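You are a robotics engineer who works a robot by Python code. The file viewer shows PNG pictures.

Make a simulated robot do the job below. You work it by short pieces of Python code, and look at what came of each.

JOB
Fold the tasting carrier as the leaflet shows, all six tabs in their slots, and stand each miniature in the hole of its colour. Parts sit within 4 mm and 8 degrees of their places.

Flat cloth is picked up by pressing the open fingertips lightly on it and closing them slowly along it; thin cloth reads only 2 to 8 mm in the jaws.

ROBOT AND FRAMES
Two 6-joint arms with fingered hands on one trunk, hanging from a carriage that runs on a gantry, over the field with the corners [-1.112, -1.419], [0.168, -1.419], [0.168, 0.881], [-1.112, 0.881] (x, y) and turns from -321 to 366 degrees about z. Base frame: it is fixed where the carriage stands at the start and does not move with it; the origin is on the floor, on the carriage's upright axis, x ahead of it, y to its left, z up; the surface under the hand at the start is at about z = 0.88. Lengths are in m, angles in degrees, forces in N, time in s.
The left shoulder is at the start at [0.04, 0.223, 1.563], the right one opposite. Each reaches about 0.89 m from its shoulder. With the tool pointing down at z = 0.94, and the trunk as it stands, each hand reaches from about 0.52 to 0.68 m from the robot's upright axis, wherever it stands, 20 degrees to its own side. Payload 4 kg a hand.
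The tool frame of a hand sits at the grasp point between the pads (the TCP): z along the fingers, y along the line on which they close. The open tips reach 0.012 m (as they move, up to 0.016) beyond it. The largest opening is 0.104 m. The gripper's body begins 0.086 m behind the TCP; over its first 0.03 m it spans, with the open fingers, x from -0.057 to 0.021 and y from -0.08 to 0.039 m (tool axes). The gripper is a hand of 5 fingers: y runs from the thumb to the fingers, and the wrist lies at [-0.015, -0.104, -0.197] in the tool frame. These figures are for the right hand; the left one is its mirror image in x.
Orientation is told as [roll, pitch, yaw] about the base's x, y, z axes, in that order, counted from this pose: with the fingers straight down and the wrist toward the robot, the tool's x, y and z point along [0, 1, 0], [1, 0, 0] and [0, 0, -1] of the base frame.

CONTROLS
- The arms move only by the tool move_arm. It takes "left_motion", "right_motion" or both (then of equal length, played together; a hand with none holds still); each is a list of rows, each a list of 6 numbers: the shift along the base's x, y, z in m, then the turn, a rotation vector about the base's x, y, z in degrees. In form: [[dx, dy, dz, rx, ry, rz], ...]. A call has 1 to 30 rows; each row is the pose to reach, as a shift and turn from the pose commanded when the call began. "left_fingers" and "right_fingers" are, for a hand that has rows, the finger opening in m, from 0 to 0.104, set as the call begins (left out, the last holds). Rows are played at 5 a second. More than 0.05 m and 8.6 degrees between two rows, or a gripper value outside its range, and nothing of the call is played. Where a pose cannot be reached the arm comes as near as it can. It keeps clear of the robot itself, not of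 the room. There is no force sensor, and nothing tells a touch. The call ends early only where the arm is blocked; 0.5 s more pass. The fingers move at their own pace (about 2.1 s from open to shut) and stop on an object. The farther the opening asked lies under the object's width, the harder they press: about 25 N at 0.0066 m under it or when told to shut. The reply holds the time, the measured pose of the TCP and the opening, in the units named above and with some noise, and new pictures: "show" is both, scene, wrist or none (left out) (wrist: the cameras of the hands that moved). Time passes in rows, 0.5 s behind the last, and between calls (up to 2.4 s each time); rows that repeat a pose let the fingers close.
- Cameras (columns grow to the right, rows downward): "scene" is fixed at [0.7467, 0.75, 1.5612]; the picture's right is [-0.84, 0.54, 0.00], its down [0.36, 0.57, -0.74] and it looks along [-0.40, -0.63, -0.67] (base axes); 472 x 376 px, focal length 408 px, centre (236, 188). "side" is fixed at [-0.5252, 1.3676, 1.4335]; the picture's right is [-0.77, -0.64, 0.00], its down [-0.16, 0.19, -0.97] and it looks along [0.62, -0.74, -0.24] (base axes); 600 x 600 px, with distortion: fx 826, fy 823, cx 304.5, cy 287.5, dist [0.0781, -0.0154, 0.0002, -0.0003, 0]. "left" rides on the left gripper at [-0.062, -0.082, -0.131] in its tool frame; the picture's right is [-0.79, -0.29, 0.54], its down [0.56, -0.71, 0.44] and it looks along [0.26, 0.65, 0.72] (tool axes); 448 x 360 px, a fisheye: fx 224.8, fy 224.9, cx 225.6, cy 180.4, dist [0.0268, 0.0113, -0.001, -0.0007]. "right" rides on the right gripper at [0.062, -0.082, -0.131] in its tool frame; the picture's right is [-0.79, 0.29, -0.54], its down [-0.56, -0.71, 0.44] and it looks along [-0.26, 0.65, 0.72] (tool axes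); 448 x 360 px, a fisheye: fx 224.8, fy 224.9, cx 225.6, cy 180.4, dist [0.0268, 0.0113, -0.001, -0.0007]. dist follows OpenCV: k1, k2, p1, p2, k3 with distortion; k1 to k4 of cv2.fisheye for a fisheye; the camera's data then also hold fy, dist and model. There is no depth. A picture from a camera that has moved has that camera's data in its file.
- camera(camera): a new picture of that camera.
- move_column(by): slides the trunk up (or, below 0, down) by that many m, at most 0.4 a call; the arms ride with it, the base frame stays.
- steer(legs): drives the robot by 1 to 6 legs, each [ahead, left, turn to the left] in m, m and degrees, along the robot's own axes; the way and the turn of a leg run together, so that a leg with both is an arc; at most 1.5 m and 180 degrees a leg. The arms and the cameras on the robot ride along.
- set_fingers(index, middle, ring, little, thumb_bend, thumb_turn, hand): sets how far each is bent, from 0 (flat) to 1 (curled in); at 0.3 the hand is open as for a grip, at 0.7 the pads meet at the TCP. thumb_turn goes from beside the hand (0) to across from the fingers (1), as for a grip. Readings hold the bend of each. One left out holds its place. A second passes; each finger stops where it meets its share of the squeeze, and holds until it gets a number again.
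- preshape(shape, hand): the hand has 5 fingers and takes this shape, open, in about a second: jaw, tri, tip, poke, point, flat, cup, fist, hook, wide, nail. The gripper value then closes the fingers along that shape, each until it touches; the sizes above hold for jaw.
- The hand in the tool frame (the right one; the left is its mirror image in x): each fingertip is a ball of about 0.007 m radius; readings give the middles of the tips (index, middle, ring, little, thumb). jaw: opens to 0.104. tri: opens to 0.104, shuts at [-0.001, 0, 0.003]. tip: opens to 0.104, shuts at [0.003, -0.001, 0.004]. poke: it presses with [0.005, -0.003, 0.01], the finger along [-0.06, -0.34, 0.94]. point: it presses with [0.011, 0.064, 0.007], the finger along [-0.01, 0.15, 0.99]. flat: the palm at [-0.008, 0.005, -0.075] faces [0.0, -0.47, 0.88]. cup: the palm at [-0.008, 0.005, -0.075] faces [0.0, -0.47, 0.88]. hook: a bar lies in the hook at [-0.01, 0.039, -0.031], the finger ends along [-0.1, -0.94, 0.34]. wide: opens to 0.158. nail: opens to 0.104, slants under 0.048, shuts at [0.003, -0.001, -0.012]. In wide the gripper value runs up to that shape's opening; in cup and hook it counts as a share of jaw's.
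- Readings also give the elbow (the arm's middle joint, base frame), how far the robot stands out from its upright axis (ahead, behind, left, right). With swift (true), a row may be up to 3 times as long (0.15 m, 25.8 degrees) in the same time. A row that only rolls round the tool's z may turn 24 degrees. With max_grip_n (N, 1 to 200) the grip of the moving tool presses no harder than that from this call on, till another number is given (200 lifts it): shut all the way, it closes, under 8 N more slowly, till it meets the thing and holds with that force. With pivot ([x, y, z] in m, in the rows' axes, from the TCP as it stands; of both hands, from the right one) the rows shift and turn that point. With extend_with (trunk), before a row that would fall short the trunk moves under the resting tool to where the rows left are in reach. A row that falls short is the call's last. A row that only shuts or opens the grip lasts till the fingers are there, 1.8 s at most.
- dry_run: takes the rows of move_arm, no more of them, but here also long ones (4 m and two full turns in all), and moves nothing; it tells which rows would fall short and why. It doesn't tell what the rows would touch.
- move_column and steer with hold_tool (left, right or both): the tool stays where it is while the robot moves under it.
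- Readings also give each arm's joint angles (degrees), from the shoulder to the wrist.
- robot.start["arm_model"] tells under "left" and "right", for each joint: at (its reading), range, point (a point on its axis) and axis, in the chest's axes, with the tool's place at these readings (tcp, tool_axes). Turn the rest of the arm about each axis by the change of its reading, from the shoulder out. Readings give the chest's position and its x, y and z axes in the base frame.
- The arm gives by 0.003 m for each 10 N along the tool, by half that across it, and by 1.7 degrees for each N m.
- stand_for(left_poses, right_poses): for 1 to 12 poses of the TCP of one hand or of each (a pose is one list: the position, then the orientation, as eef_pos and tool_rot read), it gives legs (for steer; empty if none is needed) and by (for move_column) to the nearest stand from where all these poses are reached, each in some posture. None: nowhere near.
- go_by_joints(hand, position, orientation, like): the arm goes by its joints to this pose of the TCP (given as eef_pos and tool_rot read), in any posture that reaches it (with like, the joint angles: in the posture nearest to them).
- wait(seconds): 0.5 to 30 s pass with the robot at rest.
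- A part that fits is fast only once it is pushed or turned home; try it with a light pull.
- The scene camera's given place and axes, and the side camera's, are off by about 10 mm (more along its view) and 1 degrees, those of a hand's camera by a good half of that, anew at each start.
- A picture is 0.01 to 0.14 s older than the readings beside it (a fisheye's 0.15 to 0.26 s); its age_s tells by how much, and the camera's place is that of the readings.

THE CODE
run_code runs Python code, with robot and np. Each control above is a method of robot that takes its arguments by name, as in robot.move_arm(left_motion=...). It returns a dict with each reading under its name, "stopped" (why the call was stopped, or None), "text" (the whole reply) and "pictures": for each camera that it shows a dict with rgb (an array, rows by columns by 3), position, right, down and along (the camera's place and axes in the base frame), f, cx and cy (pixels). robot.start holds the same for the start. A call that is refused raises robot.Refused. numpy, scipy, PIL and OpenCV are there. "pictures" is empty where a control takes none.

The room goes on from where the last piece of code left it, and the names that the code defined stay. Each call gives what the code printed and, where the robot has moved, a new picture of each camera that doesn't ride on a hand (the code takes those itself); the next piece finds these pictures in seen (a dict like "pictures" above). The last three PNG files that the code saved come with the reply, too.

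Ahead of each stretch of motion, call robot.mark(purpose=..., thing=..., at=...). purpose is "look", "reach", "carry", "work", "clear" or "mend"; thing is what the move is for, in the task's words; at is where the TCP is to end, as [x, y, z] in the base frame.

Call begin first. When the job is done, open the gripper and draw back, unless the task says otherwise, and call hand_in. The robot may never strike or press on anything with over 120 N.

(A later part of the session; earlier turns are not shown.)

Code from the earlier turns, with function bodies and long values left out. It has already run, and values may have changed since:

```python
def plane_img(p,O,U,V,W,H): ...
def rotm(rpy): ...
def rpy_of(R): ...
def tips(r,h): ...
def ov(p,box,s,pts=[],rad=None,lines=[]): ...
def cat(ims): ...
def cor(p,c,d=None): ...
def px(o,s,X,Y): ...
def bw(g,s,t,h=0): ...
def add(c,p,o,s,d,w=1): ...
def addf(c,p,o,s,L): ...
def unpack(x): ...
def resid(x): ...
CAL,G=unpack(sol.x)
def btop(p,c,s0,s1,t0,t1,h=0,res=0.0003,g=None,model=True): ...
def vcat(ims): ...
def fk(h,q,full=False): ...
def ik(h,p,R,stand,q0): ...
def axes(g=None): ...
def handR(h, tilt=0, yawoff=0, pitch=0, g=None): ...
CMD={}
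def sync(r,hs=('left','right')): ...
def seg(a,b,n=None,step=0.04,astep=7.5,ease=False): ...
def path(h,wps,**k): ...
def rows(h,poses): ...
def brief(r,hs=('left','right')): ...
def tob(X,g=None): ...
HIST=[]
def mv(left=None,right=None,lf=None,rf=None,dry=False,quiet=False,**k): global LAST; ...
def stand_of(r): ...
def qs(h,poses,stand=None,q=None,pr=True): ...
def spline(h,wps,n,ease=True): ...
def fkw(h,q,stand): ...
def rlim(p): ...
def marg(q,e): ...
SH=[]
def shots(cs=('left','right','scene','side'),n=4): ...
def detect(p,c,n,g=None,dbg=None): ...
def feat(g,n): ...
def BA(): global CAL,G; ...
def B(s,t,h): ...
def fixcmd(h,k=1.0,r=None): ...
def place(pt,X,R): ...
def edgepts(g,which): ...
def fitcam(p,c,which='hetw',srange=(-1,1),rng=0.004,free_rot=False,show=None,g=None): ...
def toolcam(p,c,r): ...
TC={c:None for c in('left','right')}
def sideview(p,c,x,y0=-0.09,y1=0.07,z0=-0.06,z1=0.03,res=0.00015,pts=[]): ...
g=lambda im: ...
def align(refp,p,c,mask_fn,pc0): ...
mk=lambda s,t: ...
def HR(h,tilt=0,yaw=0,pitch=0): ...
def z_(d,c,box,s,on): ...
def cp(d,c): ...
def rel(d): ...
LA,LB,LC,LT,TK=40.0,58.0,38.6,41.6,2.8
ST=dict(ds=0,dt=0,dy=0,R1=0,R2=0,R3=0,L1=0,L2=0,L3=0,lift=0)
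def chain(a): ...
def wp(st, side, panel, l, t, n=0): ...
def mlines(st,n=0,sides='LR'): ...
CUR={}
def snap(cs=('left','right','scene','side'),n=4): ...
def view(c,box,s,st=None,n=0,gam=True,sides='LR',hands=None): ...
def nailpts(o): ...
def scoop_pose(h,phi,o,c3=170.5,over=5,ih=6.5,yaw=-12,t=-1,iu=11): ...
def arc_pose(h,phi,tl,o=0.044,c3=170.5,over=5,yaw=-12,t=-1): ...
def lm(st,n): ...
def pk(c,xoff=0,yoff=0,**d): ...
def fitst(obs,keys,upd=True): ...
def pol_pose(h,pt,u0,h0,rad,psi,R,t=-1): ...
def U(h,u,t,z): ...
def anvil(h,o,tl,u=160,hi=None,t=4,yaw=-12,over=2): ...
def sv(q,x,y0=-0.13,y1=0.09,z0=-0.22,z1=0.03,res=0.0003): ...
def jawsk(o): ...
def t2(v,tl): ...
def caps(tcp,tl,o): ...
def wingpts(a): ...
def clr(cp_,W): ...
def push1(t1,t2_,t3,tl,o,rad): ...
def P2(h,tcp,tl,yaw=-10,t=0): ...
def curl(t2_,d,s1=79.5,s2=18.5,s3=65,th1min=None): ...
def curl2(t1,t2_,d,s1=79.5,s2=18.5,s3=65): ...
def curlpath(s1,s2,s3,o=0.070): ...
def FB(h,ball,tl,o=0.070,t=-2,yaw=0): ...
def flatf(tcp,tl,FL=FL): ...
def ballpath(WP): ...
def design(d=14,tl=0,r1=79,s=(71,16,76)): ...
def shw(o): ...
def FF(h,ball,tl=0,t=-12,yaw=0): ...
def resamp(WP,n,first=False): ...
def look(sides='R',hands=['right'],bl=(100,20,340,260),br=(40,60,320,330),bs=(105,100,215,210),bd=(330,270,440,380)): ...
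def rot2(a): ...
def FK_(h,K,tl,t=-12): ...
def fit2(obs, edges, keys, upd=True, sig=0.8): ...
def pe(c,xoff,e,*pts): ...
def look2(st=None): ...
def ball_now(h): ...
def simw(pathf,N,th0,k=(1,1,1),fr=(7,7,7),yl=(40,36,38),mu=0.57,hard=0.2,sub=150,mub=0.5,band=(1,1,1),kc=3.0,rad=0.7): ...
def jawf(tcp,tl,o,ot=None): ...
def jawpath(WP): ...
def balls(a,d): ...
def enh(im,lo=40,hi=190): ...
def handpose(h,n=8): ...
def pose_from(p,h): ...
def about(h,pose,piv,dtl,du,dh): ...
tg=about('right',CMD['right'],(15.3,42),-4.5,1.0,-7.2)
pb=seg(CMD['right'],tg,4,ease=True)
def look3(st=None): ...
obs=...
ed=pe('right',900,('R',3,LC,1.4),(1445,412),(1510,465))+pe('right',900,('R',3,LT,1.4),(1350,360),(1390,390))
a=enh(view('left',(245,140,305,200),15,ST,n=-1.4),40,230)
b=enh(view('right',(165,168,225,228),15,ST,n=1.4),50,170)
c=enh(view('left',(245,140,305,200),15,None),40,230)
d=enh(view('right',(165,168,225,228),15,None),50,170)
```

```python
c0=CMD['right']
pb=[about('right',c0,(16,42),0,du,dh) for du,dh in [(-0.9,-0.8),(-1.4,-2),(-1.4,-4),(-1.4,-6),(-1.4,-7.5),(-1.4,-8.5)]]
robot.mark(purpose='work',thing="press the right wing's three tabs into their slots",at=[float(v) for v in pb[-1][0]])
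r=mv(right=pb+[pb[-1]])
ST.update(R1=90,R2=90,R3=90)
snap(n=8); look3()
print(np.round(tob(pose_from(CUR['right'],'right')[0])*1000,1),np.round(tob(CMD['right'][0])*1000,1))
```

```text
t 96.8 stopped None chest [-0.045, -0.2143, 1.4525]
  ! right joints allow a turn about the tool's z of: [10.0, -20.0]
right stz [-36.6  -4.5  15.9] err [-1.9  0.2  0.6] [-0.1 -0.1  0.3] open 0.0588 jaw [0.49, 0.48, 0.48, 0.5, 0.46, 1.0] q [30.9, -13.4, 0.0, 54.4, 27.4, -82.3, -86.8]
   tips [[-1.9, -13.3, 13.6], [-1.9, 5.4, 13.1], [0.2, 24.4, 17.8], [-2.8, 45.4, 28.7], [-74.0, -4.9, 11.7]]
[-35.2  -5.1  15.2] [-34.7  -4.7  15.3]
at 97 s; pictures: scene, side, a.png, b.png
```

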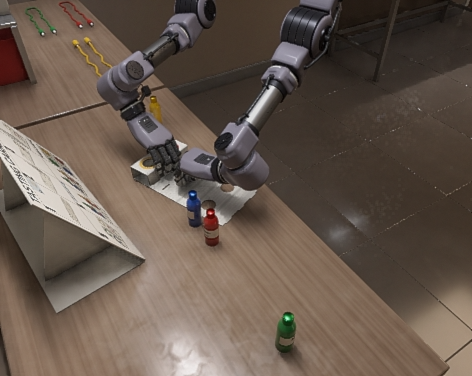

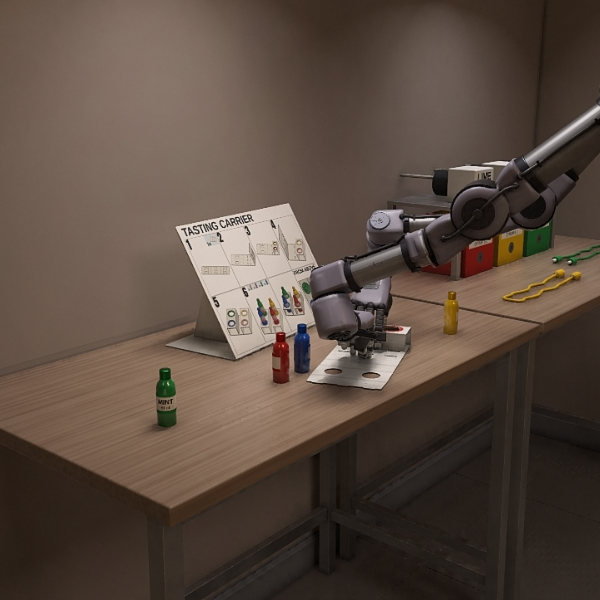

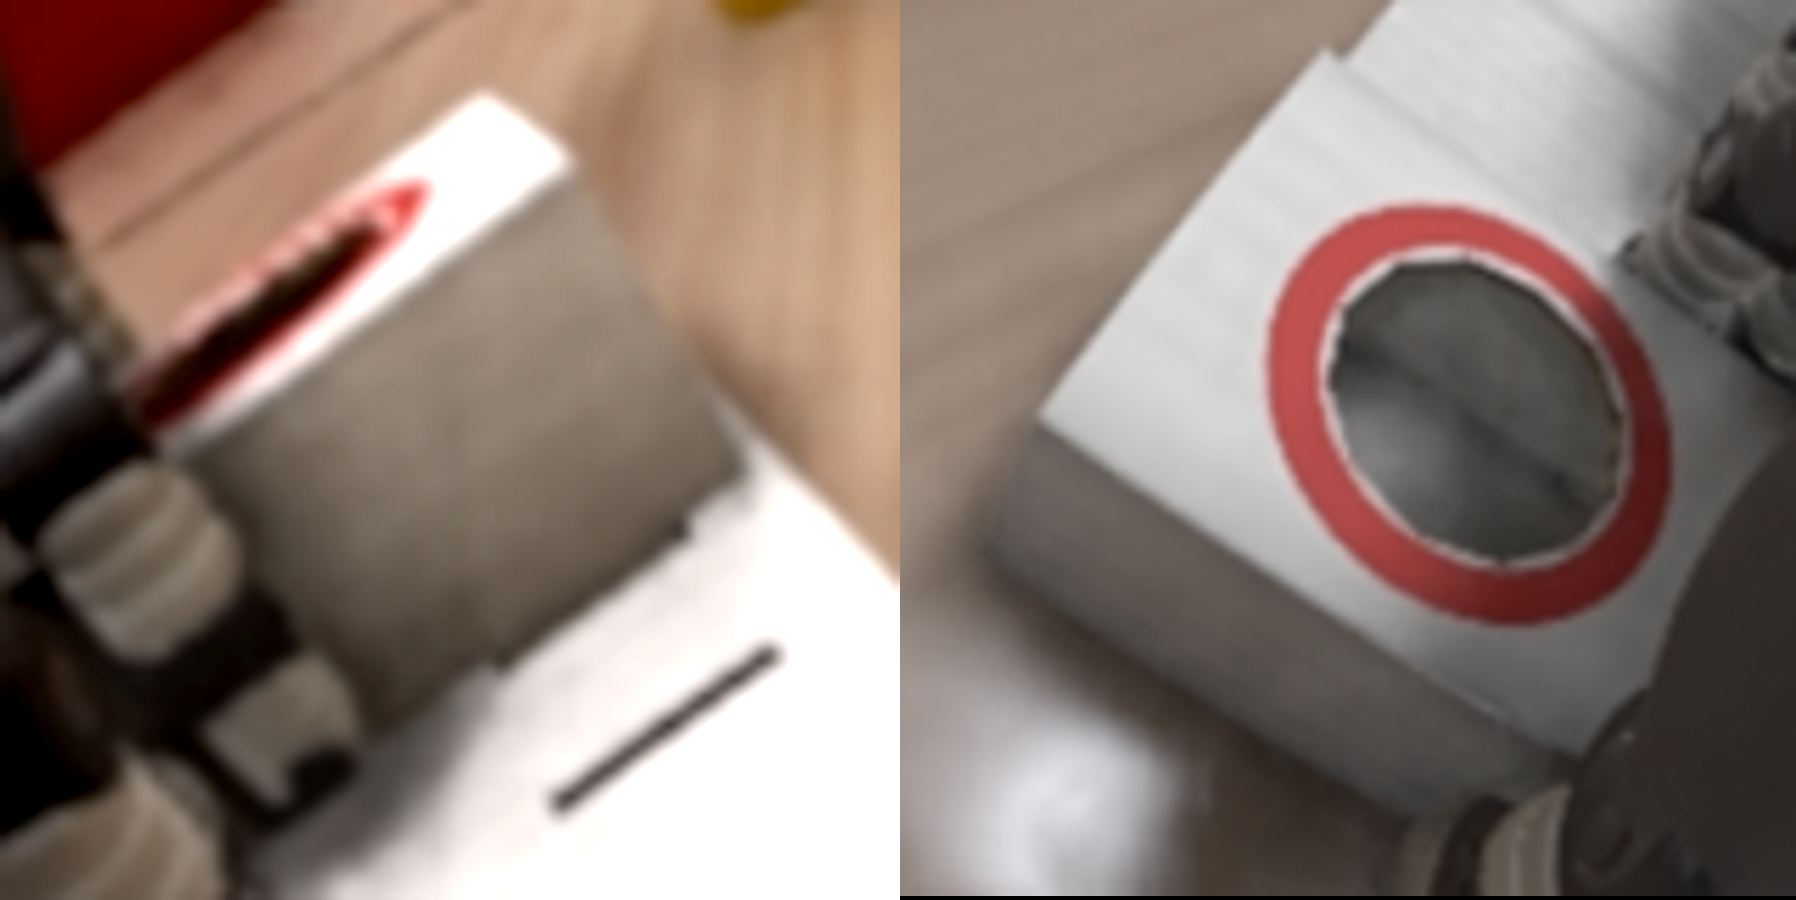

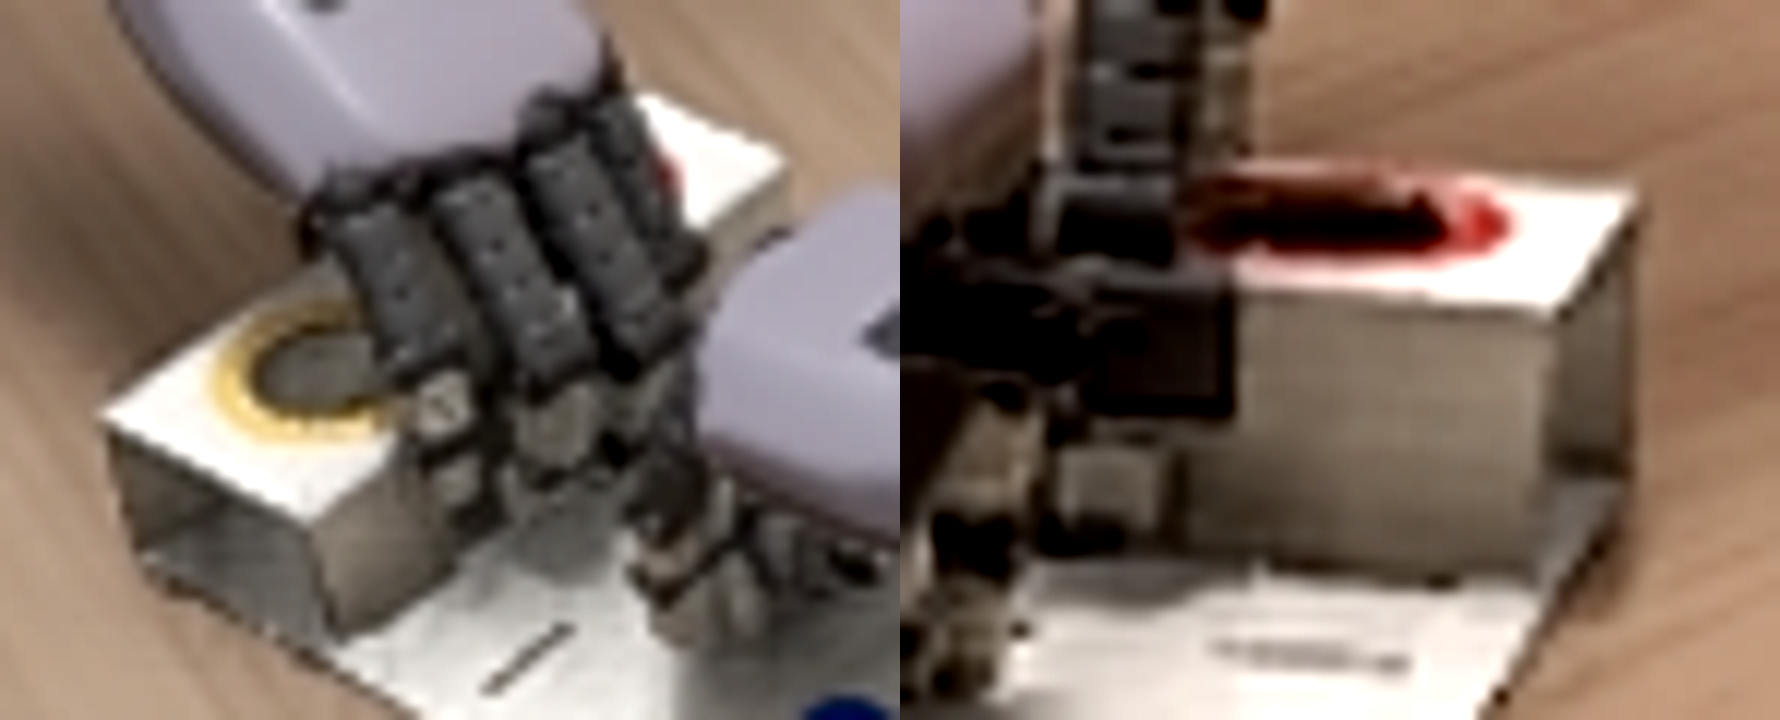

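```python
obs=pk('left',0,c3_R_N_m=(572,162),c2_R_N_o=(485,90),e_R_N_o=(750,470),s_L_N=(667,729))+pk('right',900,c2_R_N_m=(1038,415),c3_R_N_o=(1327,46),h_R_N_o=(1468,414))+pk('scene',0,c2_R_F_o=(102,412),c3_R_F_m=(310,523),c3_R_N_m=(788,163),e_R_F_o=(340,642),s_L_F=(528,660),h_R_F_o=(325,375))+pk('side',900,c3_R_N_m=(1555,312),c2_R_N_o=(1637,189),e_R_N_o=(1530,580),s_L_N=(1315,658))
fit2(obs,[],['R1','R2','R3','ds','dt','dy'])
c=enh(view('left',(245,140,305,200),15,None),40,255); 
st=dict(ST,R1=90,R2=90,R3=90.4)
d=enh(view('left',(245,140,305,200),15,st,n=-1.4),40,255)
cat([c,d]).save('a.png')
```

```text
{'R1': (90.2, 1.8), 'R2': (88.5, 2.0), 'R3': (95.7, 1.9), 'ds': (8.4, 1.1), 'dt': (3.3, 0.4), 'dy': (0.3, 0.3)} rms 0.73 [ 0.4  0.2 -0.2  0.4 -0.6 -0.6] edge res []
R [[74.0, -1.4], [73.9, 38.6], [15.9, 40.0], [19.1, -1.5]]
at 97 s; pictures: a.png
```

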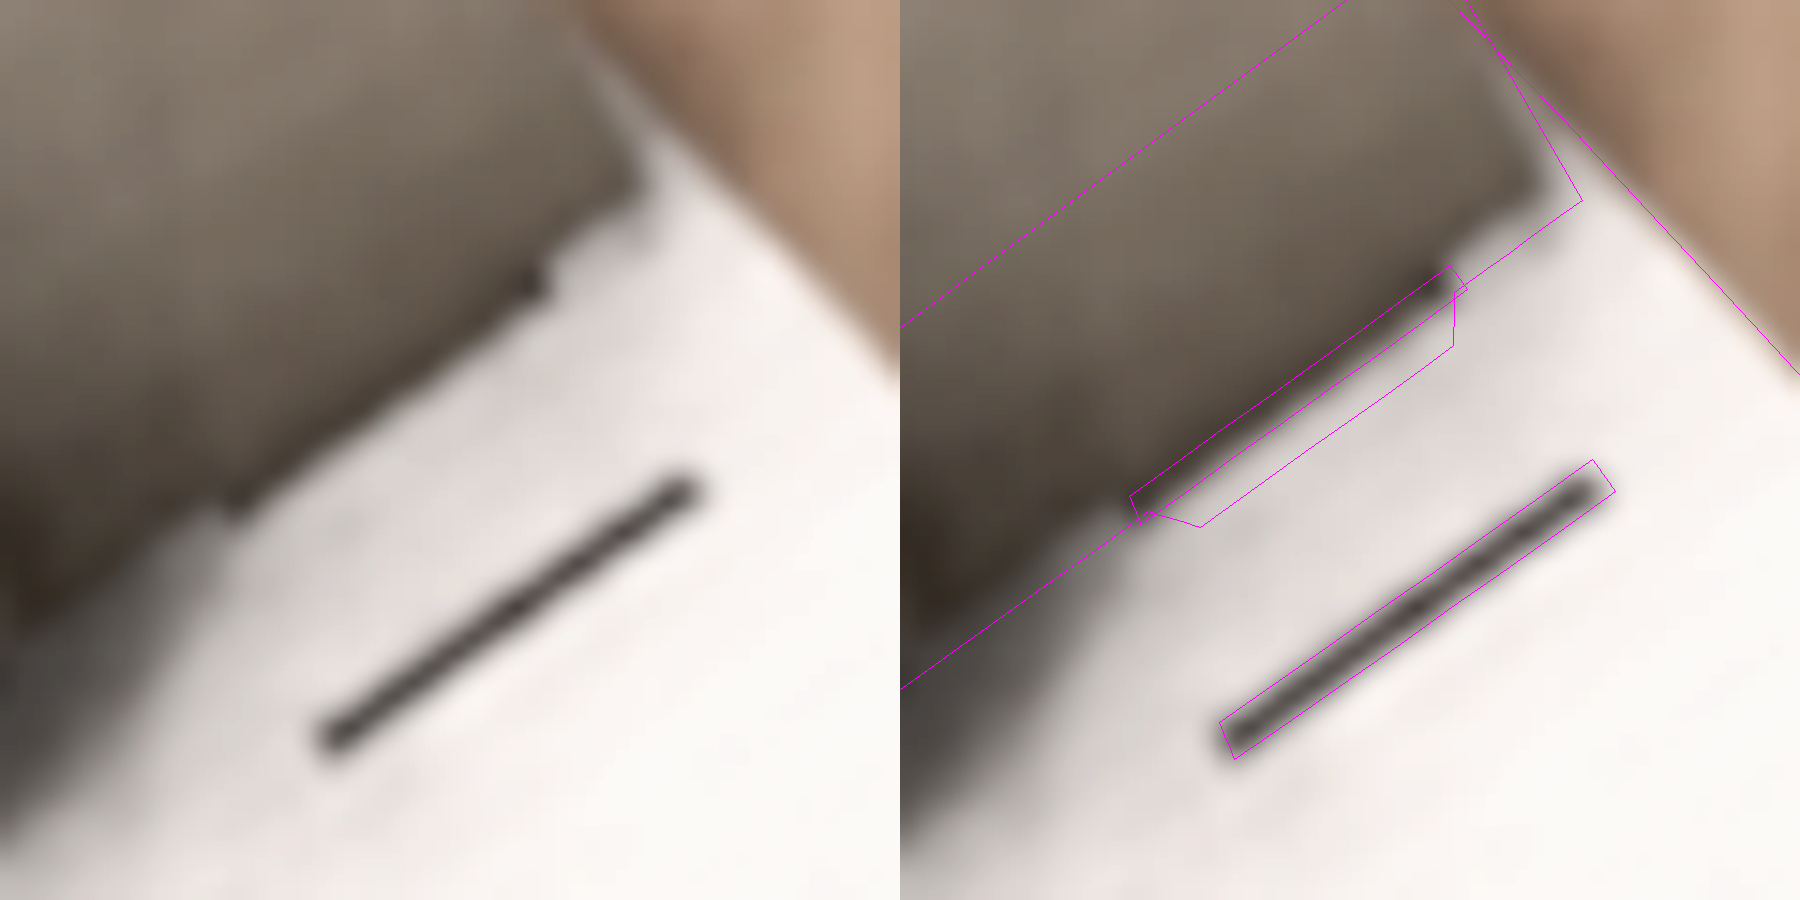

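```python
c0=CMD['right']; PREV=dict(CUR)
pb=[about('right',c0,(16,42),0,du,dh) for du,dh in [(0,0),(0,-0.5),(0,-1.5),(0,-2.5),(0,-3.3)]]
robot.mark(purpose='work',thing="push the right wing's tabs home",at=[float(v) for v in pb[-1][0]])
r=mv(right=pb+[pb[-1]],rf=0.054)
ST.update(R1=90,R2=90,R3=90,ds=8.9)
snap(n=8); look3()
print(np.round(tob(pose_from(CUR['right'],'right')[0])*1000,1),np.round(tob(CMD['right'][0])*1000,1))
```

```text
t 98.7 stopped None chest [-0.0449, -0.2143, 1.4525]
  ! right joints allow a turn about the tool's z of: [10.0, -20.0]
right stz [-36.1  -3.9  14. ] err [-1.4  0.8  2. ] [-0.1 -0.2  0.5] open 0.0556 jaw [0.5, 0.49, 0.49, 0.5, 0.48, 1.0] q [31.2, -13.3, 0.0, 53.4, 27.4, -81.7, -87.2]
   tips [[-3.5, -13.6, 11.4], [-2.1, 5.0, 11.4], [-1.7, 24.5, 15.0], [-2.1, 45.9, 26.8], [-73.3, -3.5, 10.1]]
[-36.3  -3.9  13. ] [-34.7  -4.7  12. ]
at 99 s; pictures: scene, side, a.png, b.png
```

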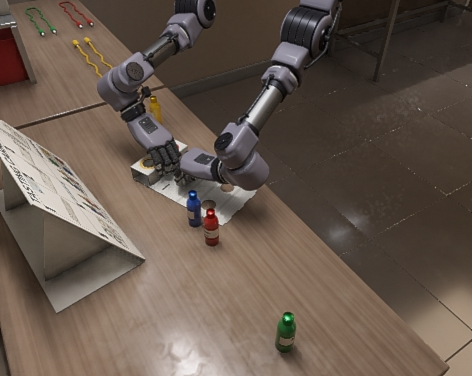

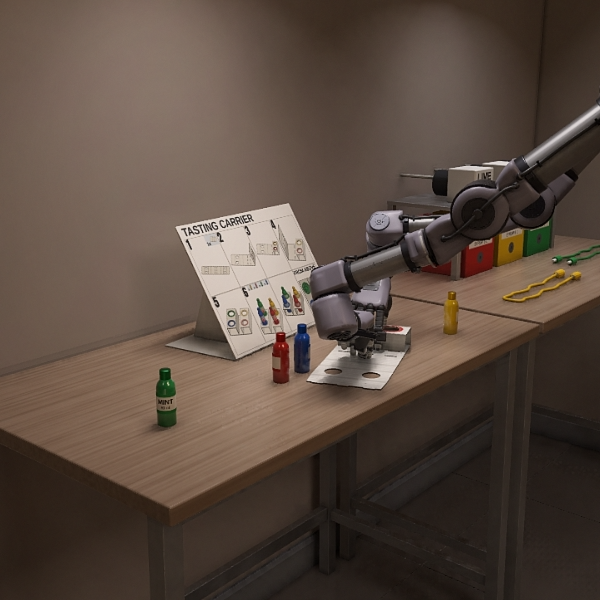

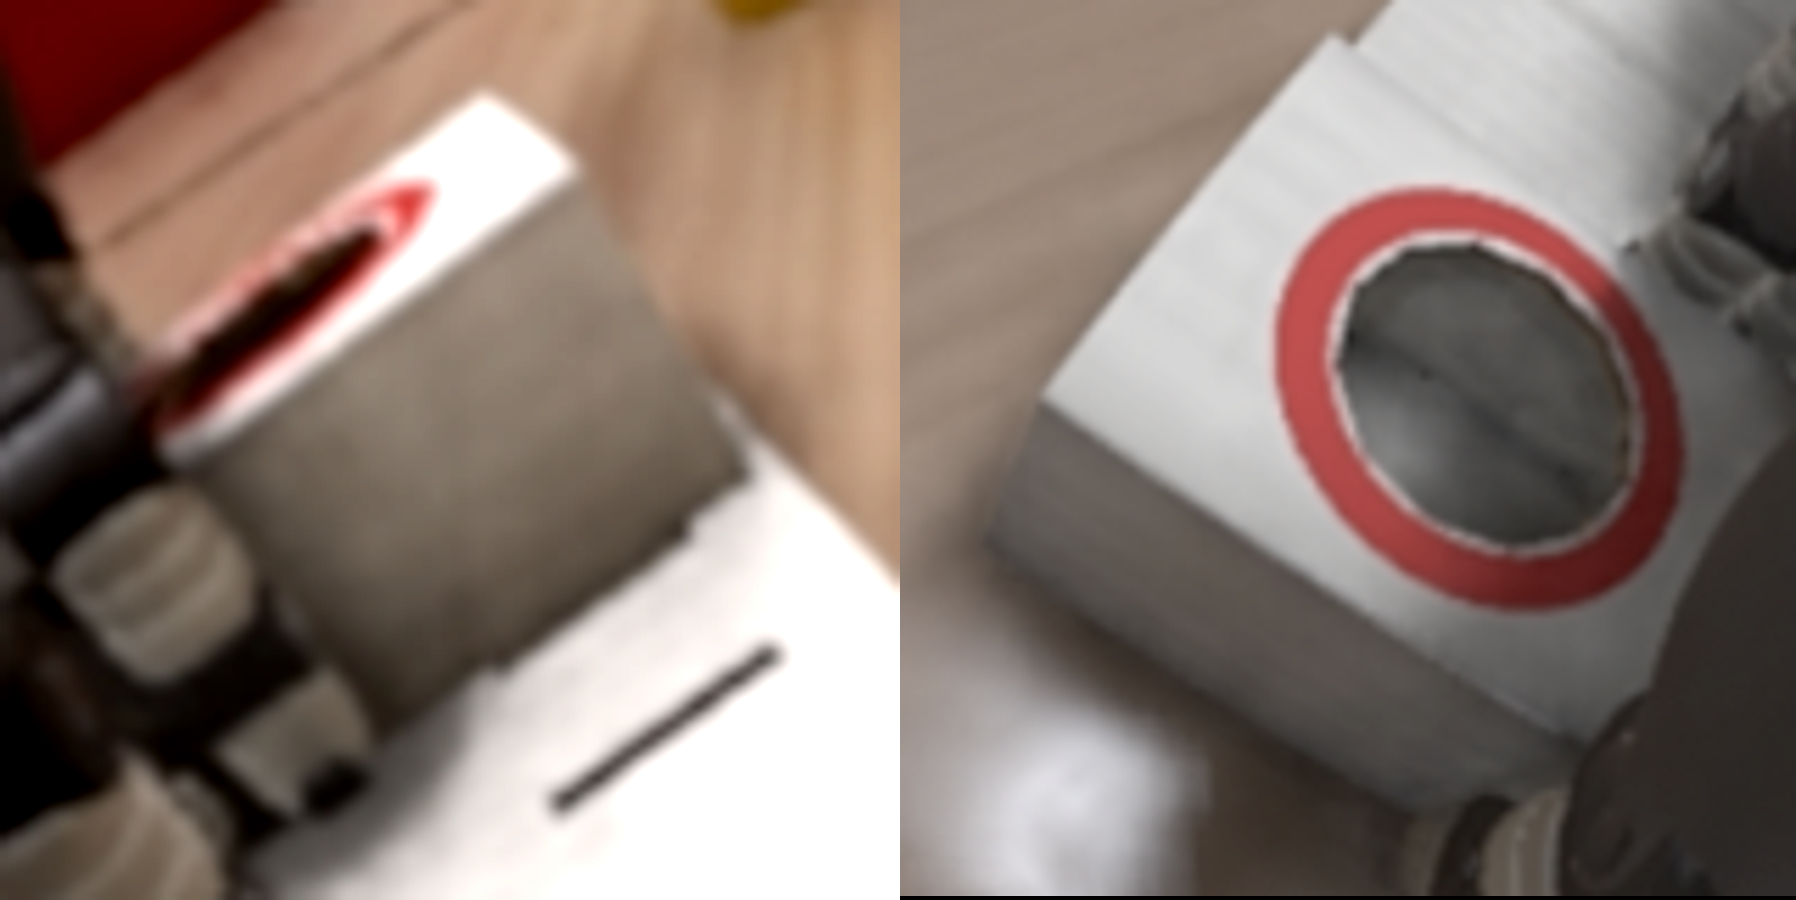

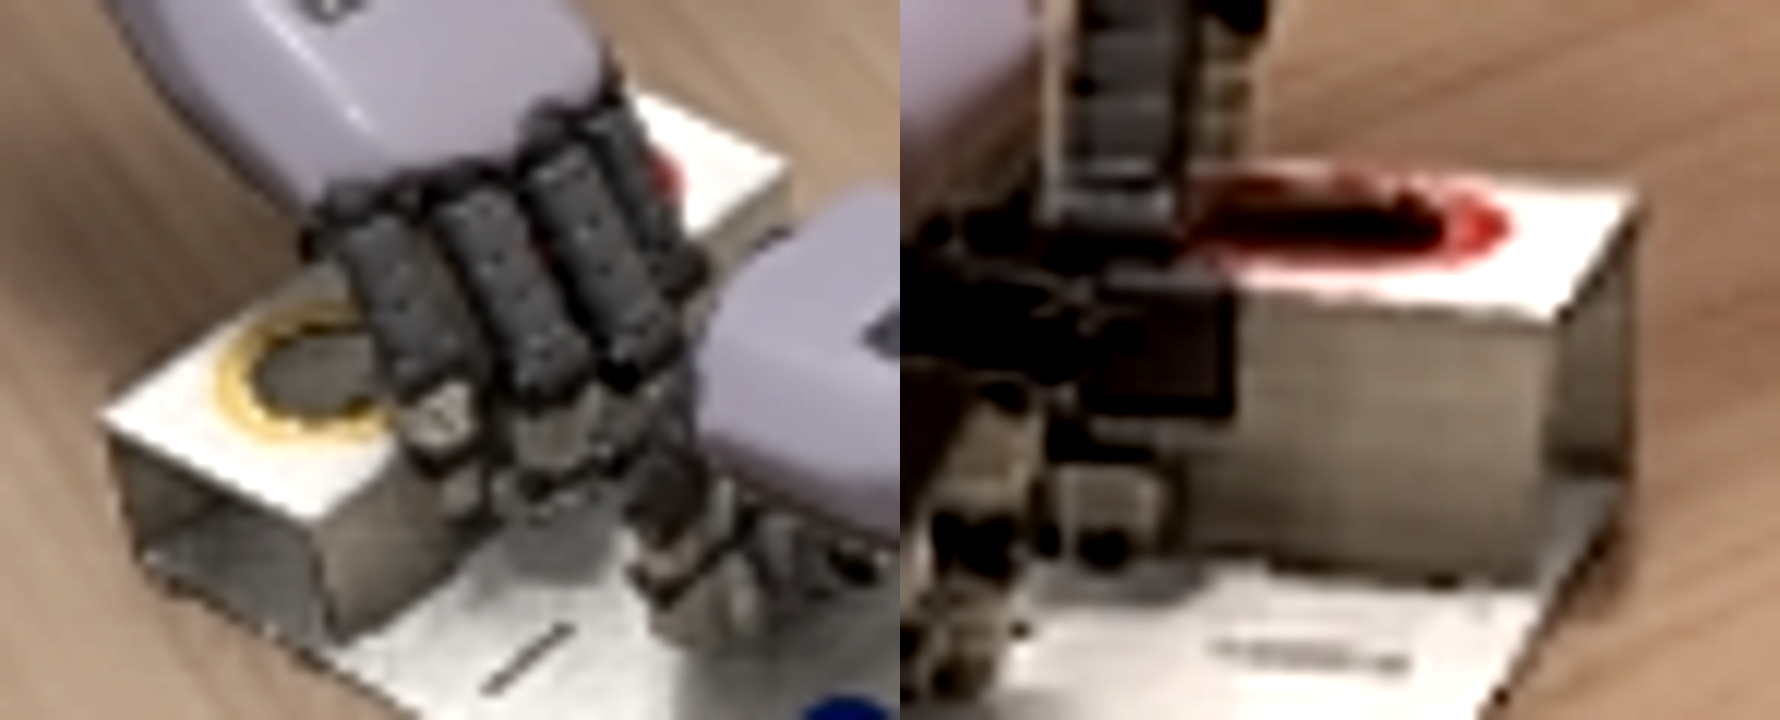

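```python
c0=CMD['right']
pb=[about('right',c0,(16,42),0,du,dh) for du,dh in [(0.3,0),(0.6,0.5),(1,2),(1,3),(1,3)]]
robot.mark(purpose='clear',thing='right tube: let go to check that the tabs hold',at=[float(v) for v in pb[-1][0]])
r=mv(right=pb,rf=0.072)
snap(n=8); look3()
```

```text
t 100.7 stopped None chest [-0.0451, -0.2142, 1.4525]
  ! right joints allow a turn about the tool's z of: [10.0, -20.0]
right stz [-36.3  -5.8  13.6] err [-0.6 -1.1 -1.4] [-0.  -0.   0.2] open 0.0726 jaw [0.43, 0.42, 0.43, 0.45, 0.42, 0.99] q [30.7, -13.2, 0.0, 54.4, 27.7, -82.2, -86.9]
   tips [[6.3, -14.8, 11.0], [7.3, 4.6, 11.6], [7.1, 24.2, 15.5], [4.6, 45.8, 26.7], [-80.4, -5.6, 9.2]]
at 101 s; pictures: scene, side, a.png, b.png
```

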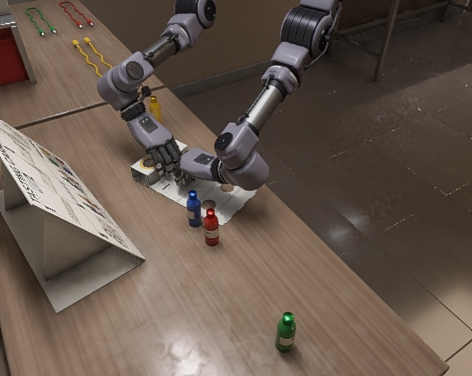

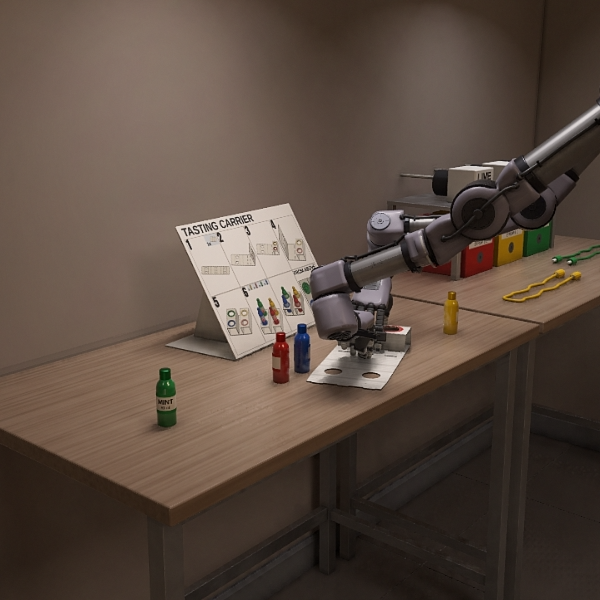

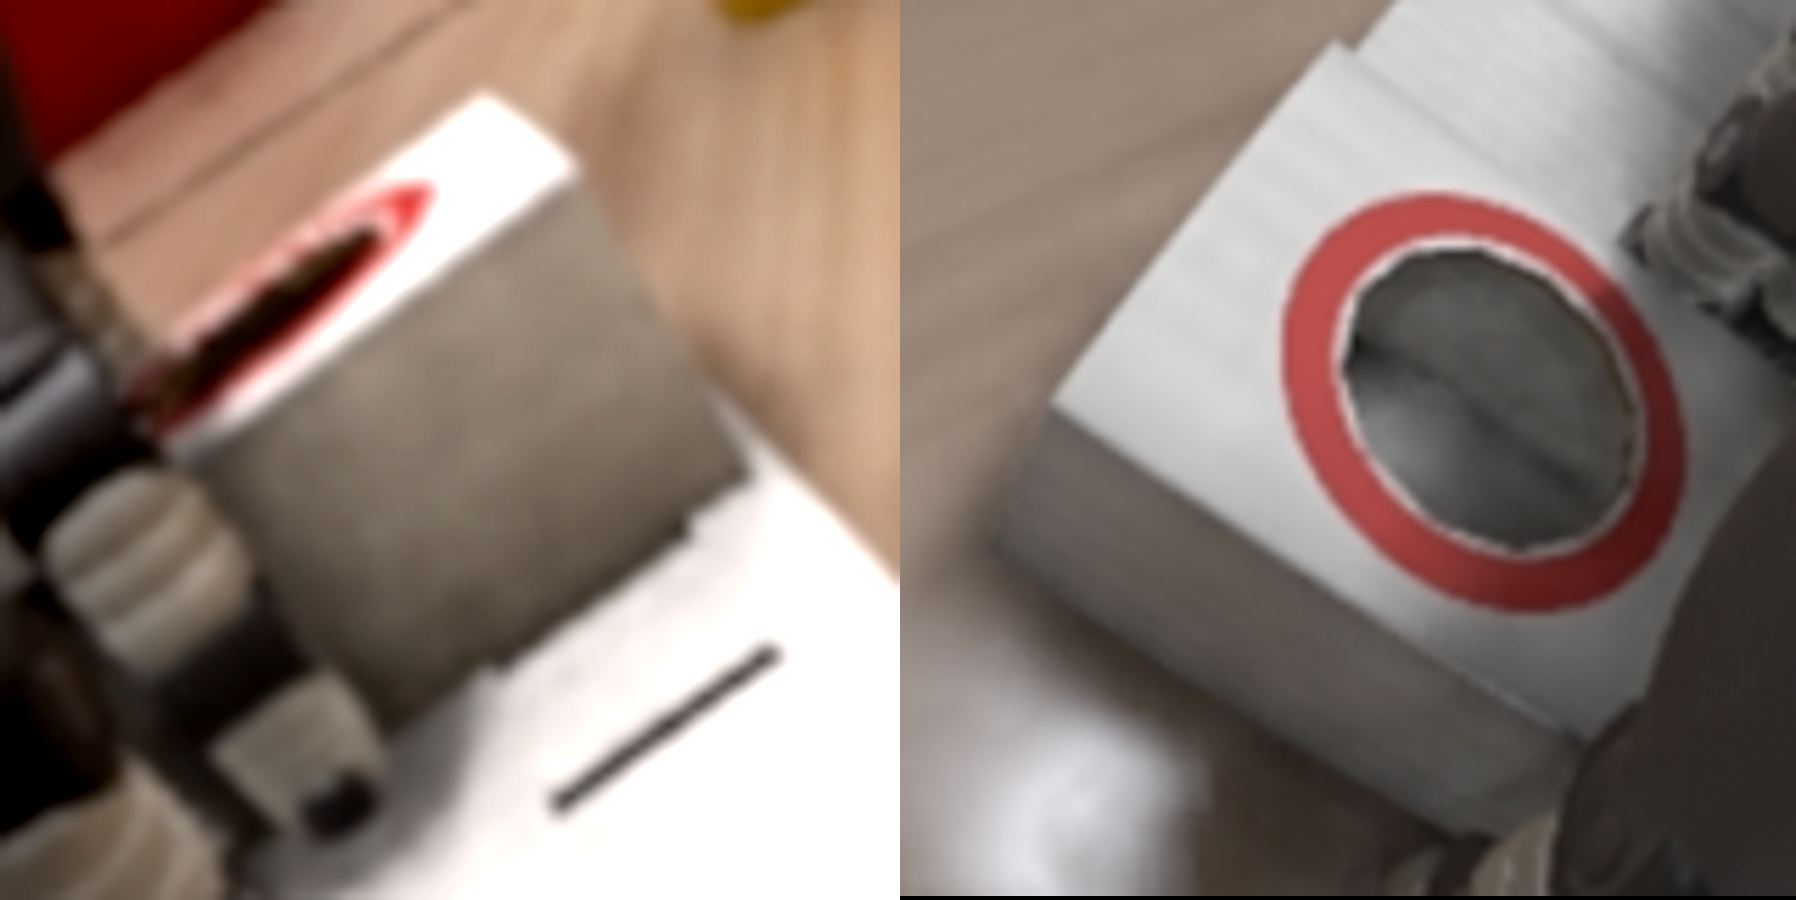

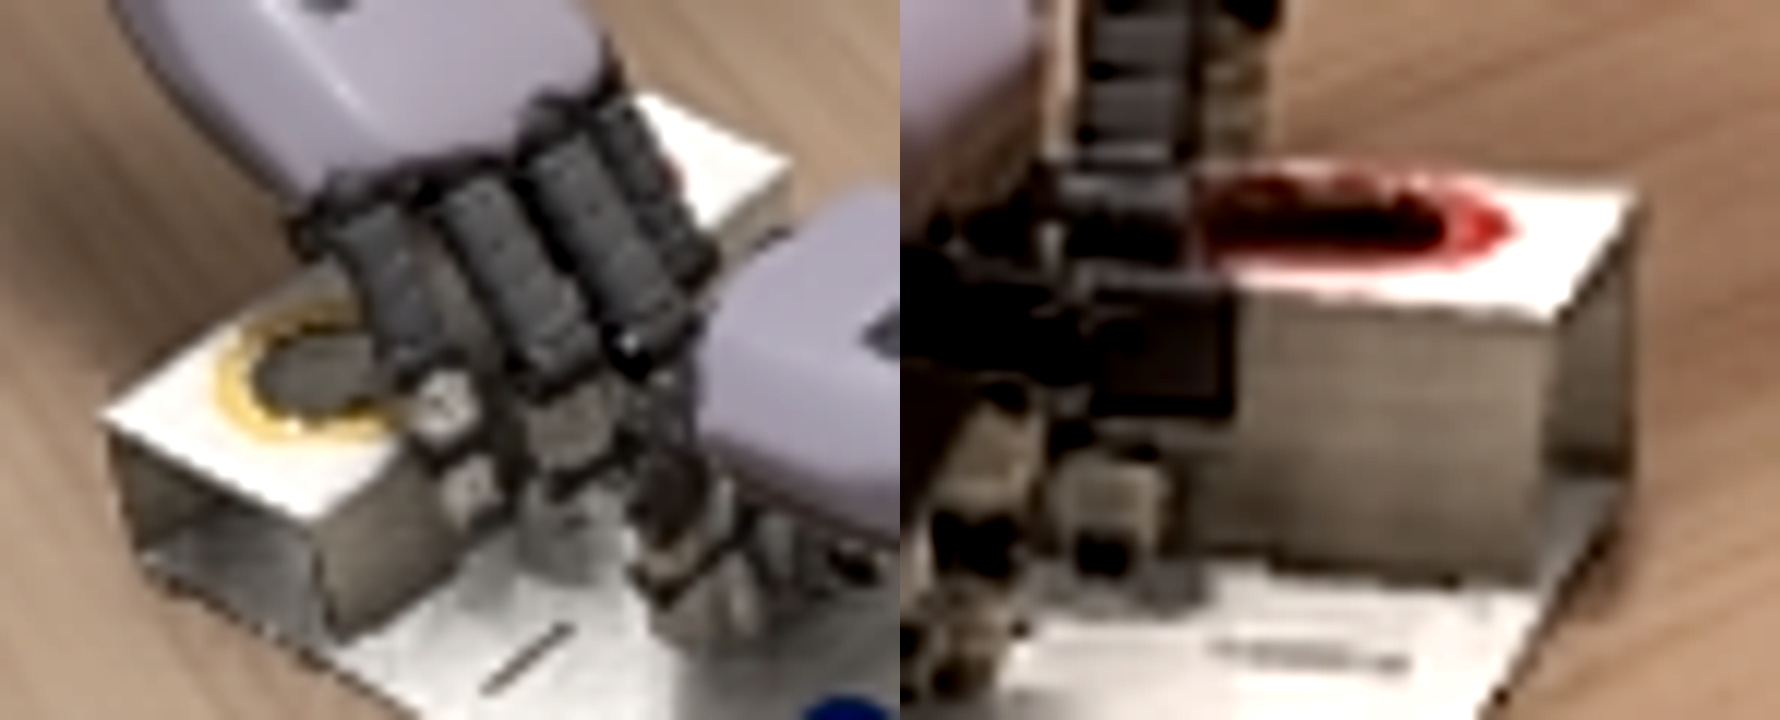

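```python
import linecache,re
ks=sorted([k for k in linecache.cache if re.match(r'code\d+$',str(k))],key=lambda k:int(k[4:]))
print(ks[0],ks[-1],len(ks))
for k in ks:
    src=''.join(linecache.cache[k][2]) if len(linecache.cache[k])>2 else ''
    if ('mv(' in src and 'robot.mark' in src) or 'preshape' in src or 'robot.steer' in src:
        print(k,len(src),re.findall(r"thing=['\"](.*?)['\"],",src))
```

```text
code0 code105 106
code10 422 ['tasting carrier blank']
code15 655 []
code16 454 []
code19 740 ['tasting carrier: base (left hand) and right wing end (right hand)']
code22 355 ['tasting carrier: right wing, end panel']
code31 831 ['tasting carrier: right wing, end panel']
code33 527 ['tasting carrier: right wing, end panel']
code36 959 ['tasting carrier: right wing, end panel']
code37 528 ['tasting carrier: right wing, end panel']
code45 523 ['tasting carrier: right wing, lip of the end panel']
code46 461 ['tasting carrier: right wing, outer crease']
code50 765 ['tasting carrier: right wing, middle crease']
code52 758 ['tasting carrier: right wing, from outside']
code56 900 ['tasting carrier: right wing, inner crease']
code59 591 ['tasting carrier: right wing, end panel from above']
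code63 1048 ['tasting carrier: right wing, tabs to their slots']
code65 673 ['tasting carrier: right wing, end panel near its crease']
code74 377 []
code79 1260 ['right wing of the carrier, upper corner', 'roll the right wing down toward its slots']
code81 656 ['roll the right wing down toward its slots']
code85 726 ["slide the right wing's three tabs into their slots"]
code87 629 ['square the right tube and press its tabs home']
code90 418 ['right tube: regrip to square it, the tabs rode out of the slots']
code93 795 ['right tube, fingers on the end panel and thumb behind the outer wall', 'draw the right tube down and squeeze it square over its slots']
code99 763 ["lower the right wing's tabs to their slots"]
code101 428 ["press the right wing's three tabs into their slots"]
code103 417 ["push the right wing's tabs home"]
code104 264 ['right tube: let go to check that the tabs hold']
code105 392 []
at 101 s; pictures: none, as the robot has not moved
```

```python
for r in HIST:
    if r['time']<73:
        p=tob(r['right_eef_pos'])*1000; T=tob(tips(r,'right'))*1000; R=rotm(r['right_tool_rot']); z=R[:,2]; es,et=axes(G)
        print(r['time'],'tcp',np.round(p,1),'tilt',round(float(np.degrees(np.arctan2(-z@es,-z[2]))),1),r['right_shape'],r['right_opening'],'idx',np.round(T[0],1),'thumb',np.round(T[4],1))
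```

```text
4.4 tcp [-206.8    9.8  219.5] tilt 0.1 jaw 0.1036 idx [-148.9   20.3  216.7] thumb [-261.5  -11.9  218.4]
23.8 tcp [-193.7    1.    16.1] tilt 0.0 nail 0.0406 idx [-167.    -7.6   26.7] thumb [-223.8    0.8   28.1]
25.2 tcp [-189.5    0.3    0. ] tilt -7.2 nail 0.0416 idx [-163.4   -7.5   13.8] thumb [-221.2    0.     8.9]
26.4 tcp [-180.5   -0.8   -0.3] tilt -7.2 nail 0.0417 idx [-154.4   -8.6   13.5] thumb [-212.2   -1.1    8.6]
27.5 tcp [-188.7    0.9   -2.5] tilt -7.1 nail 0.0416 idx [-162.6   -6.9   11.3] thumb [-219.    -0.9    7.9]
29.0 tcp [-179.7    2.6    1.1] tilt -6.7 nail 0.0457 idx [-153.5   -5.3   14.7] thumb [-212.4    2.6   10.5]
30.3 tcp [-178.1    0.5    3.8] tilt -1.1 nail 0.0416 idx [-150.7   -7.4   14.7] thumb [-208.6    0.5   16.7]
32.4 tcp [-181.1    8.4    7.1] tilt -19.2 nail 0.0423 idx [-157.4    6.5   26.3] thumb [-213.5    0.     9.5]
34.2 tcp [-176.6    5.5   13.6] tilt -15.5 nail 0.0418 idx [-151.7    4.    31.2] thumb [-207.6   -2.8   17.6]
36.4 tcp [-187.     6.3   -3.2] tilt -5.1 nail 0.0455 idx [-159.4    4.1    9.7] thumb [-219.7   -0.5    7.1]
38.1 tcp [-185.2    4.7    2. ] tilt 4.5 nail 0.0447 idx [-158.3    2.5   11.7] thumb [-214.9   -1.2   16.1]
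40.7 tcp [-172.3    5.7   17.2] tilt 14.8 nail 0.0465 idx [-141.2    3.4   20.1] thumb [-199.1    0.4   36.5]
43.6 tcp [-126.3    4.8   83.7] tilt 14.4 nail 0.0419 idx [-95.2   2.6  86.8] thumb [-150.9   -2.5  103.8]
45.8 tcp [-174.9    7.2   -0.7] tilt -12.0 nail 0.0419 idx [-148.2    3.6   16.9] thumb [-205.7   -1.4    5.6]
46.9 tcp [-166.1    4.4   -2.2] tilt -9.3 nail 0.027 idx [-158.5   -0.5   18.1] thumb [-182.4   -0.5   11. ]
48.6 tcp [-169.     5.6   -0.2] tilt 11.0 nail 0.012 idx [-158.6    0.9   14.2] thumb [-184.3    1.1   15.7]
50.1 tcp [-171.5    6.6    7.3] tilt 21.9 nail 0.0109 idx [-156.2    2.4   14.1] thumb [-180.     5.4   24.5]
51.8 tcp [-163.1    5.3    9.9] tilt 33.1 nail 0.004 idx [-152.8    1.    21.6] thumb [-167.     4.3   28.4]
54.3 tcp [-133.9    5.8   38. ] tilt 34.0 nail 0.0005 idx [-125.6    0.8   50.3] thumb [-139.5    5.4   56.3]
58.3 tcp [-204.     3.7  100. ] tilt -10.1 nail 0.0519 idx [-172.7   -1.2  115.2] thumb [-238.3   -1.5  104.8]
62.6 tcp [-61.4   8.9  93.9] tilt -31.4 jaw 0.072 idx [-22.7   6.2 113.1] thumb [-96.2   2.7  68.7]
64.7 tcp [-3.8  9.5 92. ] tilt -45.4 jaw 0.0709 idx [ 29.1   5.8 119.8] thumb [-32.    3.8  59.4]
66.6 tcp [-56.1   2.9 113.8] tilt -10.2 jaw 0.0702 idx [-13.7  -4.2 117.8] thumb [-9.750e+01  1.000e-01  1.024e+02]
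69.7 tcp [-30.9   0.9  38.5] tilt 3.2 jaw 0.0718 idx [10.9 -8.5 32.7] thumb [-73.9   0.3  37. ]
71.7 tcp [-78.3   0.  108. ] tilt -8.1 jaw 0.0716 idx [-36.1  -9.3 110.5] thumb [-120.1   -0.7   98.1]
72.5 tcp [-80.8   1.2 115.5] tilt -8.0 jaw 0.0716 idx [-38.6  -8.2 117.9] thumb [-122.6    0.4  105.7]
at 101 s; pictures: none, as the robot has not moved
```

```python
def simc(pathf,N,th0,up,f=9,mu=0.57,k=(1,1,1),sub=120,sb0=18):
    # up: upper edges of the creases' dead bands (where they spring back to)
    band=[max(-1,min(1,(th0[i]-(up[i]-f/k[i]))/(f/k[i]))) for i in range(3)]
    yl=[f/k[i]+sb0+0.15*(up[i]+sb0) for i in range(3)]
    return simw(pathf,N,th0,k,(f,f,f),yl,mu=mu,hard=0.13,sub=sub,band=band)
CLa=curlpath(79.5,18.5,65); Wa=[list(b)+[tl,.07,.07] for q,tl,a,b in CLa]
Wb=[[73,109,0],[60.5,106,0],[49,102,0],[37.5,96.5,0],[28,90,0],[20,84,0]]
Wc=[[7.4,47.4,-3,.074,.074],[7.8,40.6,-2,.074,.074],[8.4,34.1,-.5,.074,.074],[9.6,27.7,1,.074,.074],[10,26.5,2,.064,.064],[11,26.5,2.5,.057,.057]]
for f in(5,9,14):
  for mu in(0.57,0.8):
    print('f',f,'mu',mu)
    shw(simc(jawpath(Wa),len(Wa)-1,(79.5,18.5,65),(79.5,19.5,65),f,mu)[-1])
    shw(simc(ballpath(Wb),len(Wb)-1,(71,16,76),(80,20.5,77),f,mu)[-1])
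    shw(simc(jawpath(Wc),len(Wc)-1,(81.6,76.6,77),(81.6,76.6,77),f,mu)[-1])
```

```text
f 5 mu 0.57
   [89.0, 80.0, 78.0] [17.8, 49.5] [1.9, 11.1] [('0b02', 23.2, 0.76, -0.52)]
   [88.0, 40.0, 79.0] [39.4, 84.0] [2.4, 64.9] [('1b02', 7.4, 1.03, -0.44)]
   [88.0, 86.0, 100.0] [17.8, 44.5] [20.3, 3.0] [('0b02', 17.6, 1.59, -0.08), ('0b12', 0.9, 6.57, -0.08), ('0v2', 1.0, 4.52, -0.25), ('1b00', 32.8, 6.84, -0.04), ('1v1', 0.3, 7.61, -0.04)]
f 5 mu 0.8
   [89.0, 80.0, 78.0] [17.8, 49.5] [1.9, 11.1] [('0b02', 23.2, 0.76, -0.52)]
   [88.0, 40.0, 79.0] [38.8, 83.8] [1.9, 64.4] [('1b02', 6.7, 1.04, -0.45)]
   [88.0, 86.0, 100.0] [17.8, 44.5] [20.3, 3.0] [('0b02', 17.6, 1.6, -0.08), ('0b12', 0.8, 6.58, -0.08), ('0v2', 1.0, 4.52, -0.25), ('1b00', 32.8, 6.85, -0.04), ('1v1', 0.3, 7.62, -0.05)]
f 9 mu 0.57
   [87.0, 82.0, 75.0] [18.9, 49.1] [1.1, 11.5] [('0b02', 23.6, 0.91, -0.43)]
   [88.0, 41.0, 77.0] [39.0, 83.7] [1.5, 65.7] [('1b02', 7.1, 1.23, -0.41)]
   [88.0, 86.0, 99.0] [17.8, 44.5] [20.0, 3.0] [('0b02', 17.6, 1.99, 0.02), ('0b12', 0.9, 6.43, -0.07), ('0v2', 1.0, 4.35, -0.25), ('1b00', 32.8, 6.99, -0.03), ('1v1', 0.3, 7.78, -0.01)]
f 9 mu 0.8
   [87.0, 82.0, 75.0] [18.9, 49.1] [1.1, 11.5] [('0b02', 23.6, 0.91, -0.43)]
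   [88.0, 41.0, 77.0] [38.9, 83.6] [1.4, 65.5] [('1b02', 7.0, 1.23, -0.41)]
   [88.0, 86.0, 99.0] [17.8, 44.5] [19.9, 2.9] [('0b02', 17.6, 2.0, 0.02), ('0b12', 0.9, 6.44, -0.07), ('0v2', 1.0, 4.35, -0.25), ('1b00', 32.8, 7.0, -0.03), ('1v1', 0.3, 7.79, -0.01)]
f 14 mu 0.57
   [86.0, 84.0, 72.0] [19.7, 48.6] [0.1, 11.9] [('0b02', 24.0, 1.49, -0.07), ('1v1', 0.1, 0.74, 0.57)]
   [88.0, 41.0, 77.0] [39.1, 83.8] [1.6, 65.8] [('1b02', 7.3, 1.43, -0.43)]
   [88.0, 86.0, 98.0] [17.9, 44.5] [19.5, 2.9] [('0b02', 17.7, 2.5, 0.1), ('0b12', 1.0, 6.27, -0.07), ('0v2', 1.0, 4.14, -0.26), ('1b00', 32.8, 7.17, -0.03), ('1v1', 0.3, 8.0, -0.03)]
f 14 mu 0.8
   [86.0, 84.0, 72.0] [19.7, 48.6] [0.1, 11.9] [('0b02', 24.0, 1.48, -0.07), ('1v1', 0.1, 0.77, 0.8)]
   [88.0, 41.0, 77.0] [38.9, 83.7] [1.5, 65.7] [('1b02', 7.1, 1.42, -0.43)]
   [88.0, 86.0, 98.0] [17.9, 44.5] [19.5, 2.9] [('0b02', 17.7, 2.51, 0.11), ('0b12', 1.0, 6.27, -0.07), ('0v2', 1.0, 4.15, -0.26), ('1b00', 32.8, 7.17, -0.03), ('1v1', 0.3, 8.01, -0.03)]
at 101 s; pictures: none, as the robot has not moved
```

```python
def simc(pathf,N,th0,up,f=9,mu=0.57,k=(1,1,1),sub=100,sb0=18):
    band=[max(-1,min(1,(th0[i]-(up[i]-f))/f)) for i in range(3)]
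    yl=[f+sb0+0.15*(up[i]+sb0) for i in range(3)]
    return simw(pathf,N,th0,k,[f*x for x in k],yl,mu=mu,hard=0.13,sub=sub,band=band)
for k in[(1,1.5,1),(1,2,1),(1,3,1),(1,1.5,0.6)]:
  for f,mu in((5,0.4),(5,0.57),(9,0.57),(5,0.9)):
    a=simc(jawpath(Wa),len(Wa)-1,(79.5,18.5,65),(79.5,19.5,65),f,mu,k)[-1]
    b=simc(ballpath(Wb),len(Wb)-1,(71,16,76),(80,20.5,77),f,mu,k)[-1]
    c=simc(jawpath(Wc),len(Wc)-1,(81.6,76.6,77),(81.6,76.6,77),f,mu,k)[-1]
    print(k,f,mu,a[0],b[0],b[1],c[0],c[1])
print('real  (105,43,107) (93.5,34.7,81.5) K(35.7,84.1)  (93,75,106) K(15,50)')
```

```text
(1, 1.5, 1) 5 0.4 [93.0, 73.0, 89.0] [88.0, 37.0, 84.0] [41.8, 86.0] [88.0, 84.0, 101.0] [17.8, 46.0]
(1, 1.5, 1) 5 0.57 [94.0, 74.0, 88.0] [89.0, 38.0, 83.0] [39.1, 84.6] [88.0, 86.0, 100.0] [17.8, 44.6]
(1, 1.5, 1) 9 0.57 [93.0, 74.0, 87.0] [90.0, 38.0, 82.0] [38.9, 84.5] [88.0, 86.0, 99.0] [17.8, 44.6]
(1, 1.5, 1) 5 0.9 [94.0, 74.0, 88.0] [90.0, 38.0, 83.0] [38.6, 84.4] [88.0, 86.0, 100.0] [17.8, 44.5]
(1, 2, 1) 5 0.4 [92.0, 32.0, 102.0] [90.0, 35.0, 87.0] [40.9, 86.1] [89.0, 81.0, 104.0] [17.8, 49.1]
(1, 2, 1) 5 0.57 [100.0, 55.0, 106.0] [91.0, 36.0, 86.0] [38.7, 84.9] [88.0, 86.0, 100.0] [17.7, 45.0]
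(1, 2, 1) 9 0.57 [100.0, 42.0, 111.0] [91.0, 36.0, 86.0] [38.8, 85.2] [88.0, 86.0, 99.0] [17.8, 44.7]
(1, 2, 1) 5 0.9 [98.0, 68.0, 97.0] [91.0, 37.0, 86.0] [38.5, 84.8] [88.0, 86.0, 100.0] [17.7, 44.6]
(1, 3, 1) 5 0.4 [91.0, 24.0, 92.0] [92.0, 32.0, 92.0] [40.7, 86.8] [90.0, 74.0, 108.0] [18.3, 54.5]
(1, 3, 1) 5 0.57 [95.0, 27.0, 105.0] [92.0, 34.0, 89.0] [38.7, 85.5] [88.0, 84.0, 102.0] [17.7, 46.5]
(1, 3, 1) 9 0.57 [95.0, 22.0, 102.0] [92.0, 33.0, 91.0] [38.8, 85.8] [88.0, 84.0, 101.0] [17.8, 46.5]
(1, 3, 1) 5 0.9 [106.0, 47.0, 115.0] [92.0, 35.0, 89.0] [38.5, 85.3] [88.0, 85.0, 100.0] [17.7, 45.1]
(1, 1.5, 0.6) 5 0.4 [88.0, 27.0, 87.0] [84.0, 26.0, 96.0] [57.9, 92.8] [90.0, 76.0, 110.0] [18.0, 52.9]
(1, 1.5, 0.6) 5 0.57 [93.0, 33.0, 105.0] [89.0, 33.0, 91.0] [43.3, 87.5] [89.0, 81.0, 107.0] [17.8, 49.1]
(1, 1.5, 0.6) 9 0.57 [92.0, 32.0, 102.0] [90.0, 36.0, 88.0] [39.8, 85.5] [89.0, 82.0, 104.0] [17.8, 47.8]
(1, 1.5, 0.6) 5 0.9 [99.0, 66.0, 100.0] [90.0, 37.0, 87.0] [38.5, 84.7] [88.0, 86.0, 101.0] [17.7, 44.8]
real  (105,43,107) (93.5,34.7,81.5) K(35.7,84.1)  (93,75,106) K(15,50)
at 101 s; pictures: none, as the robot has not moved
```

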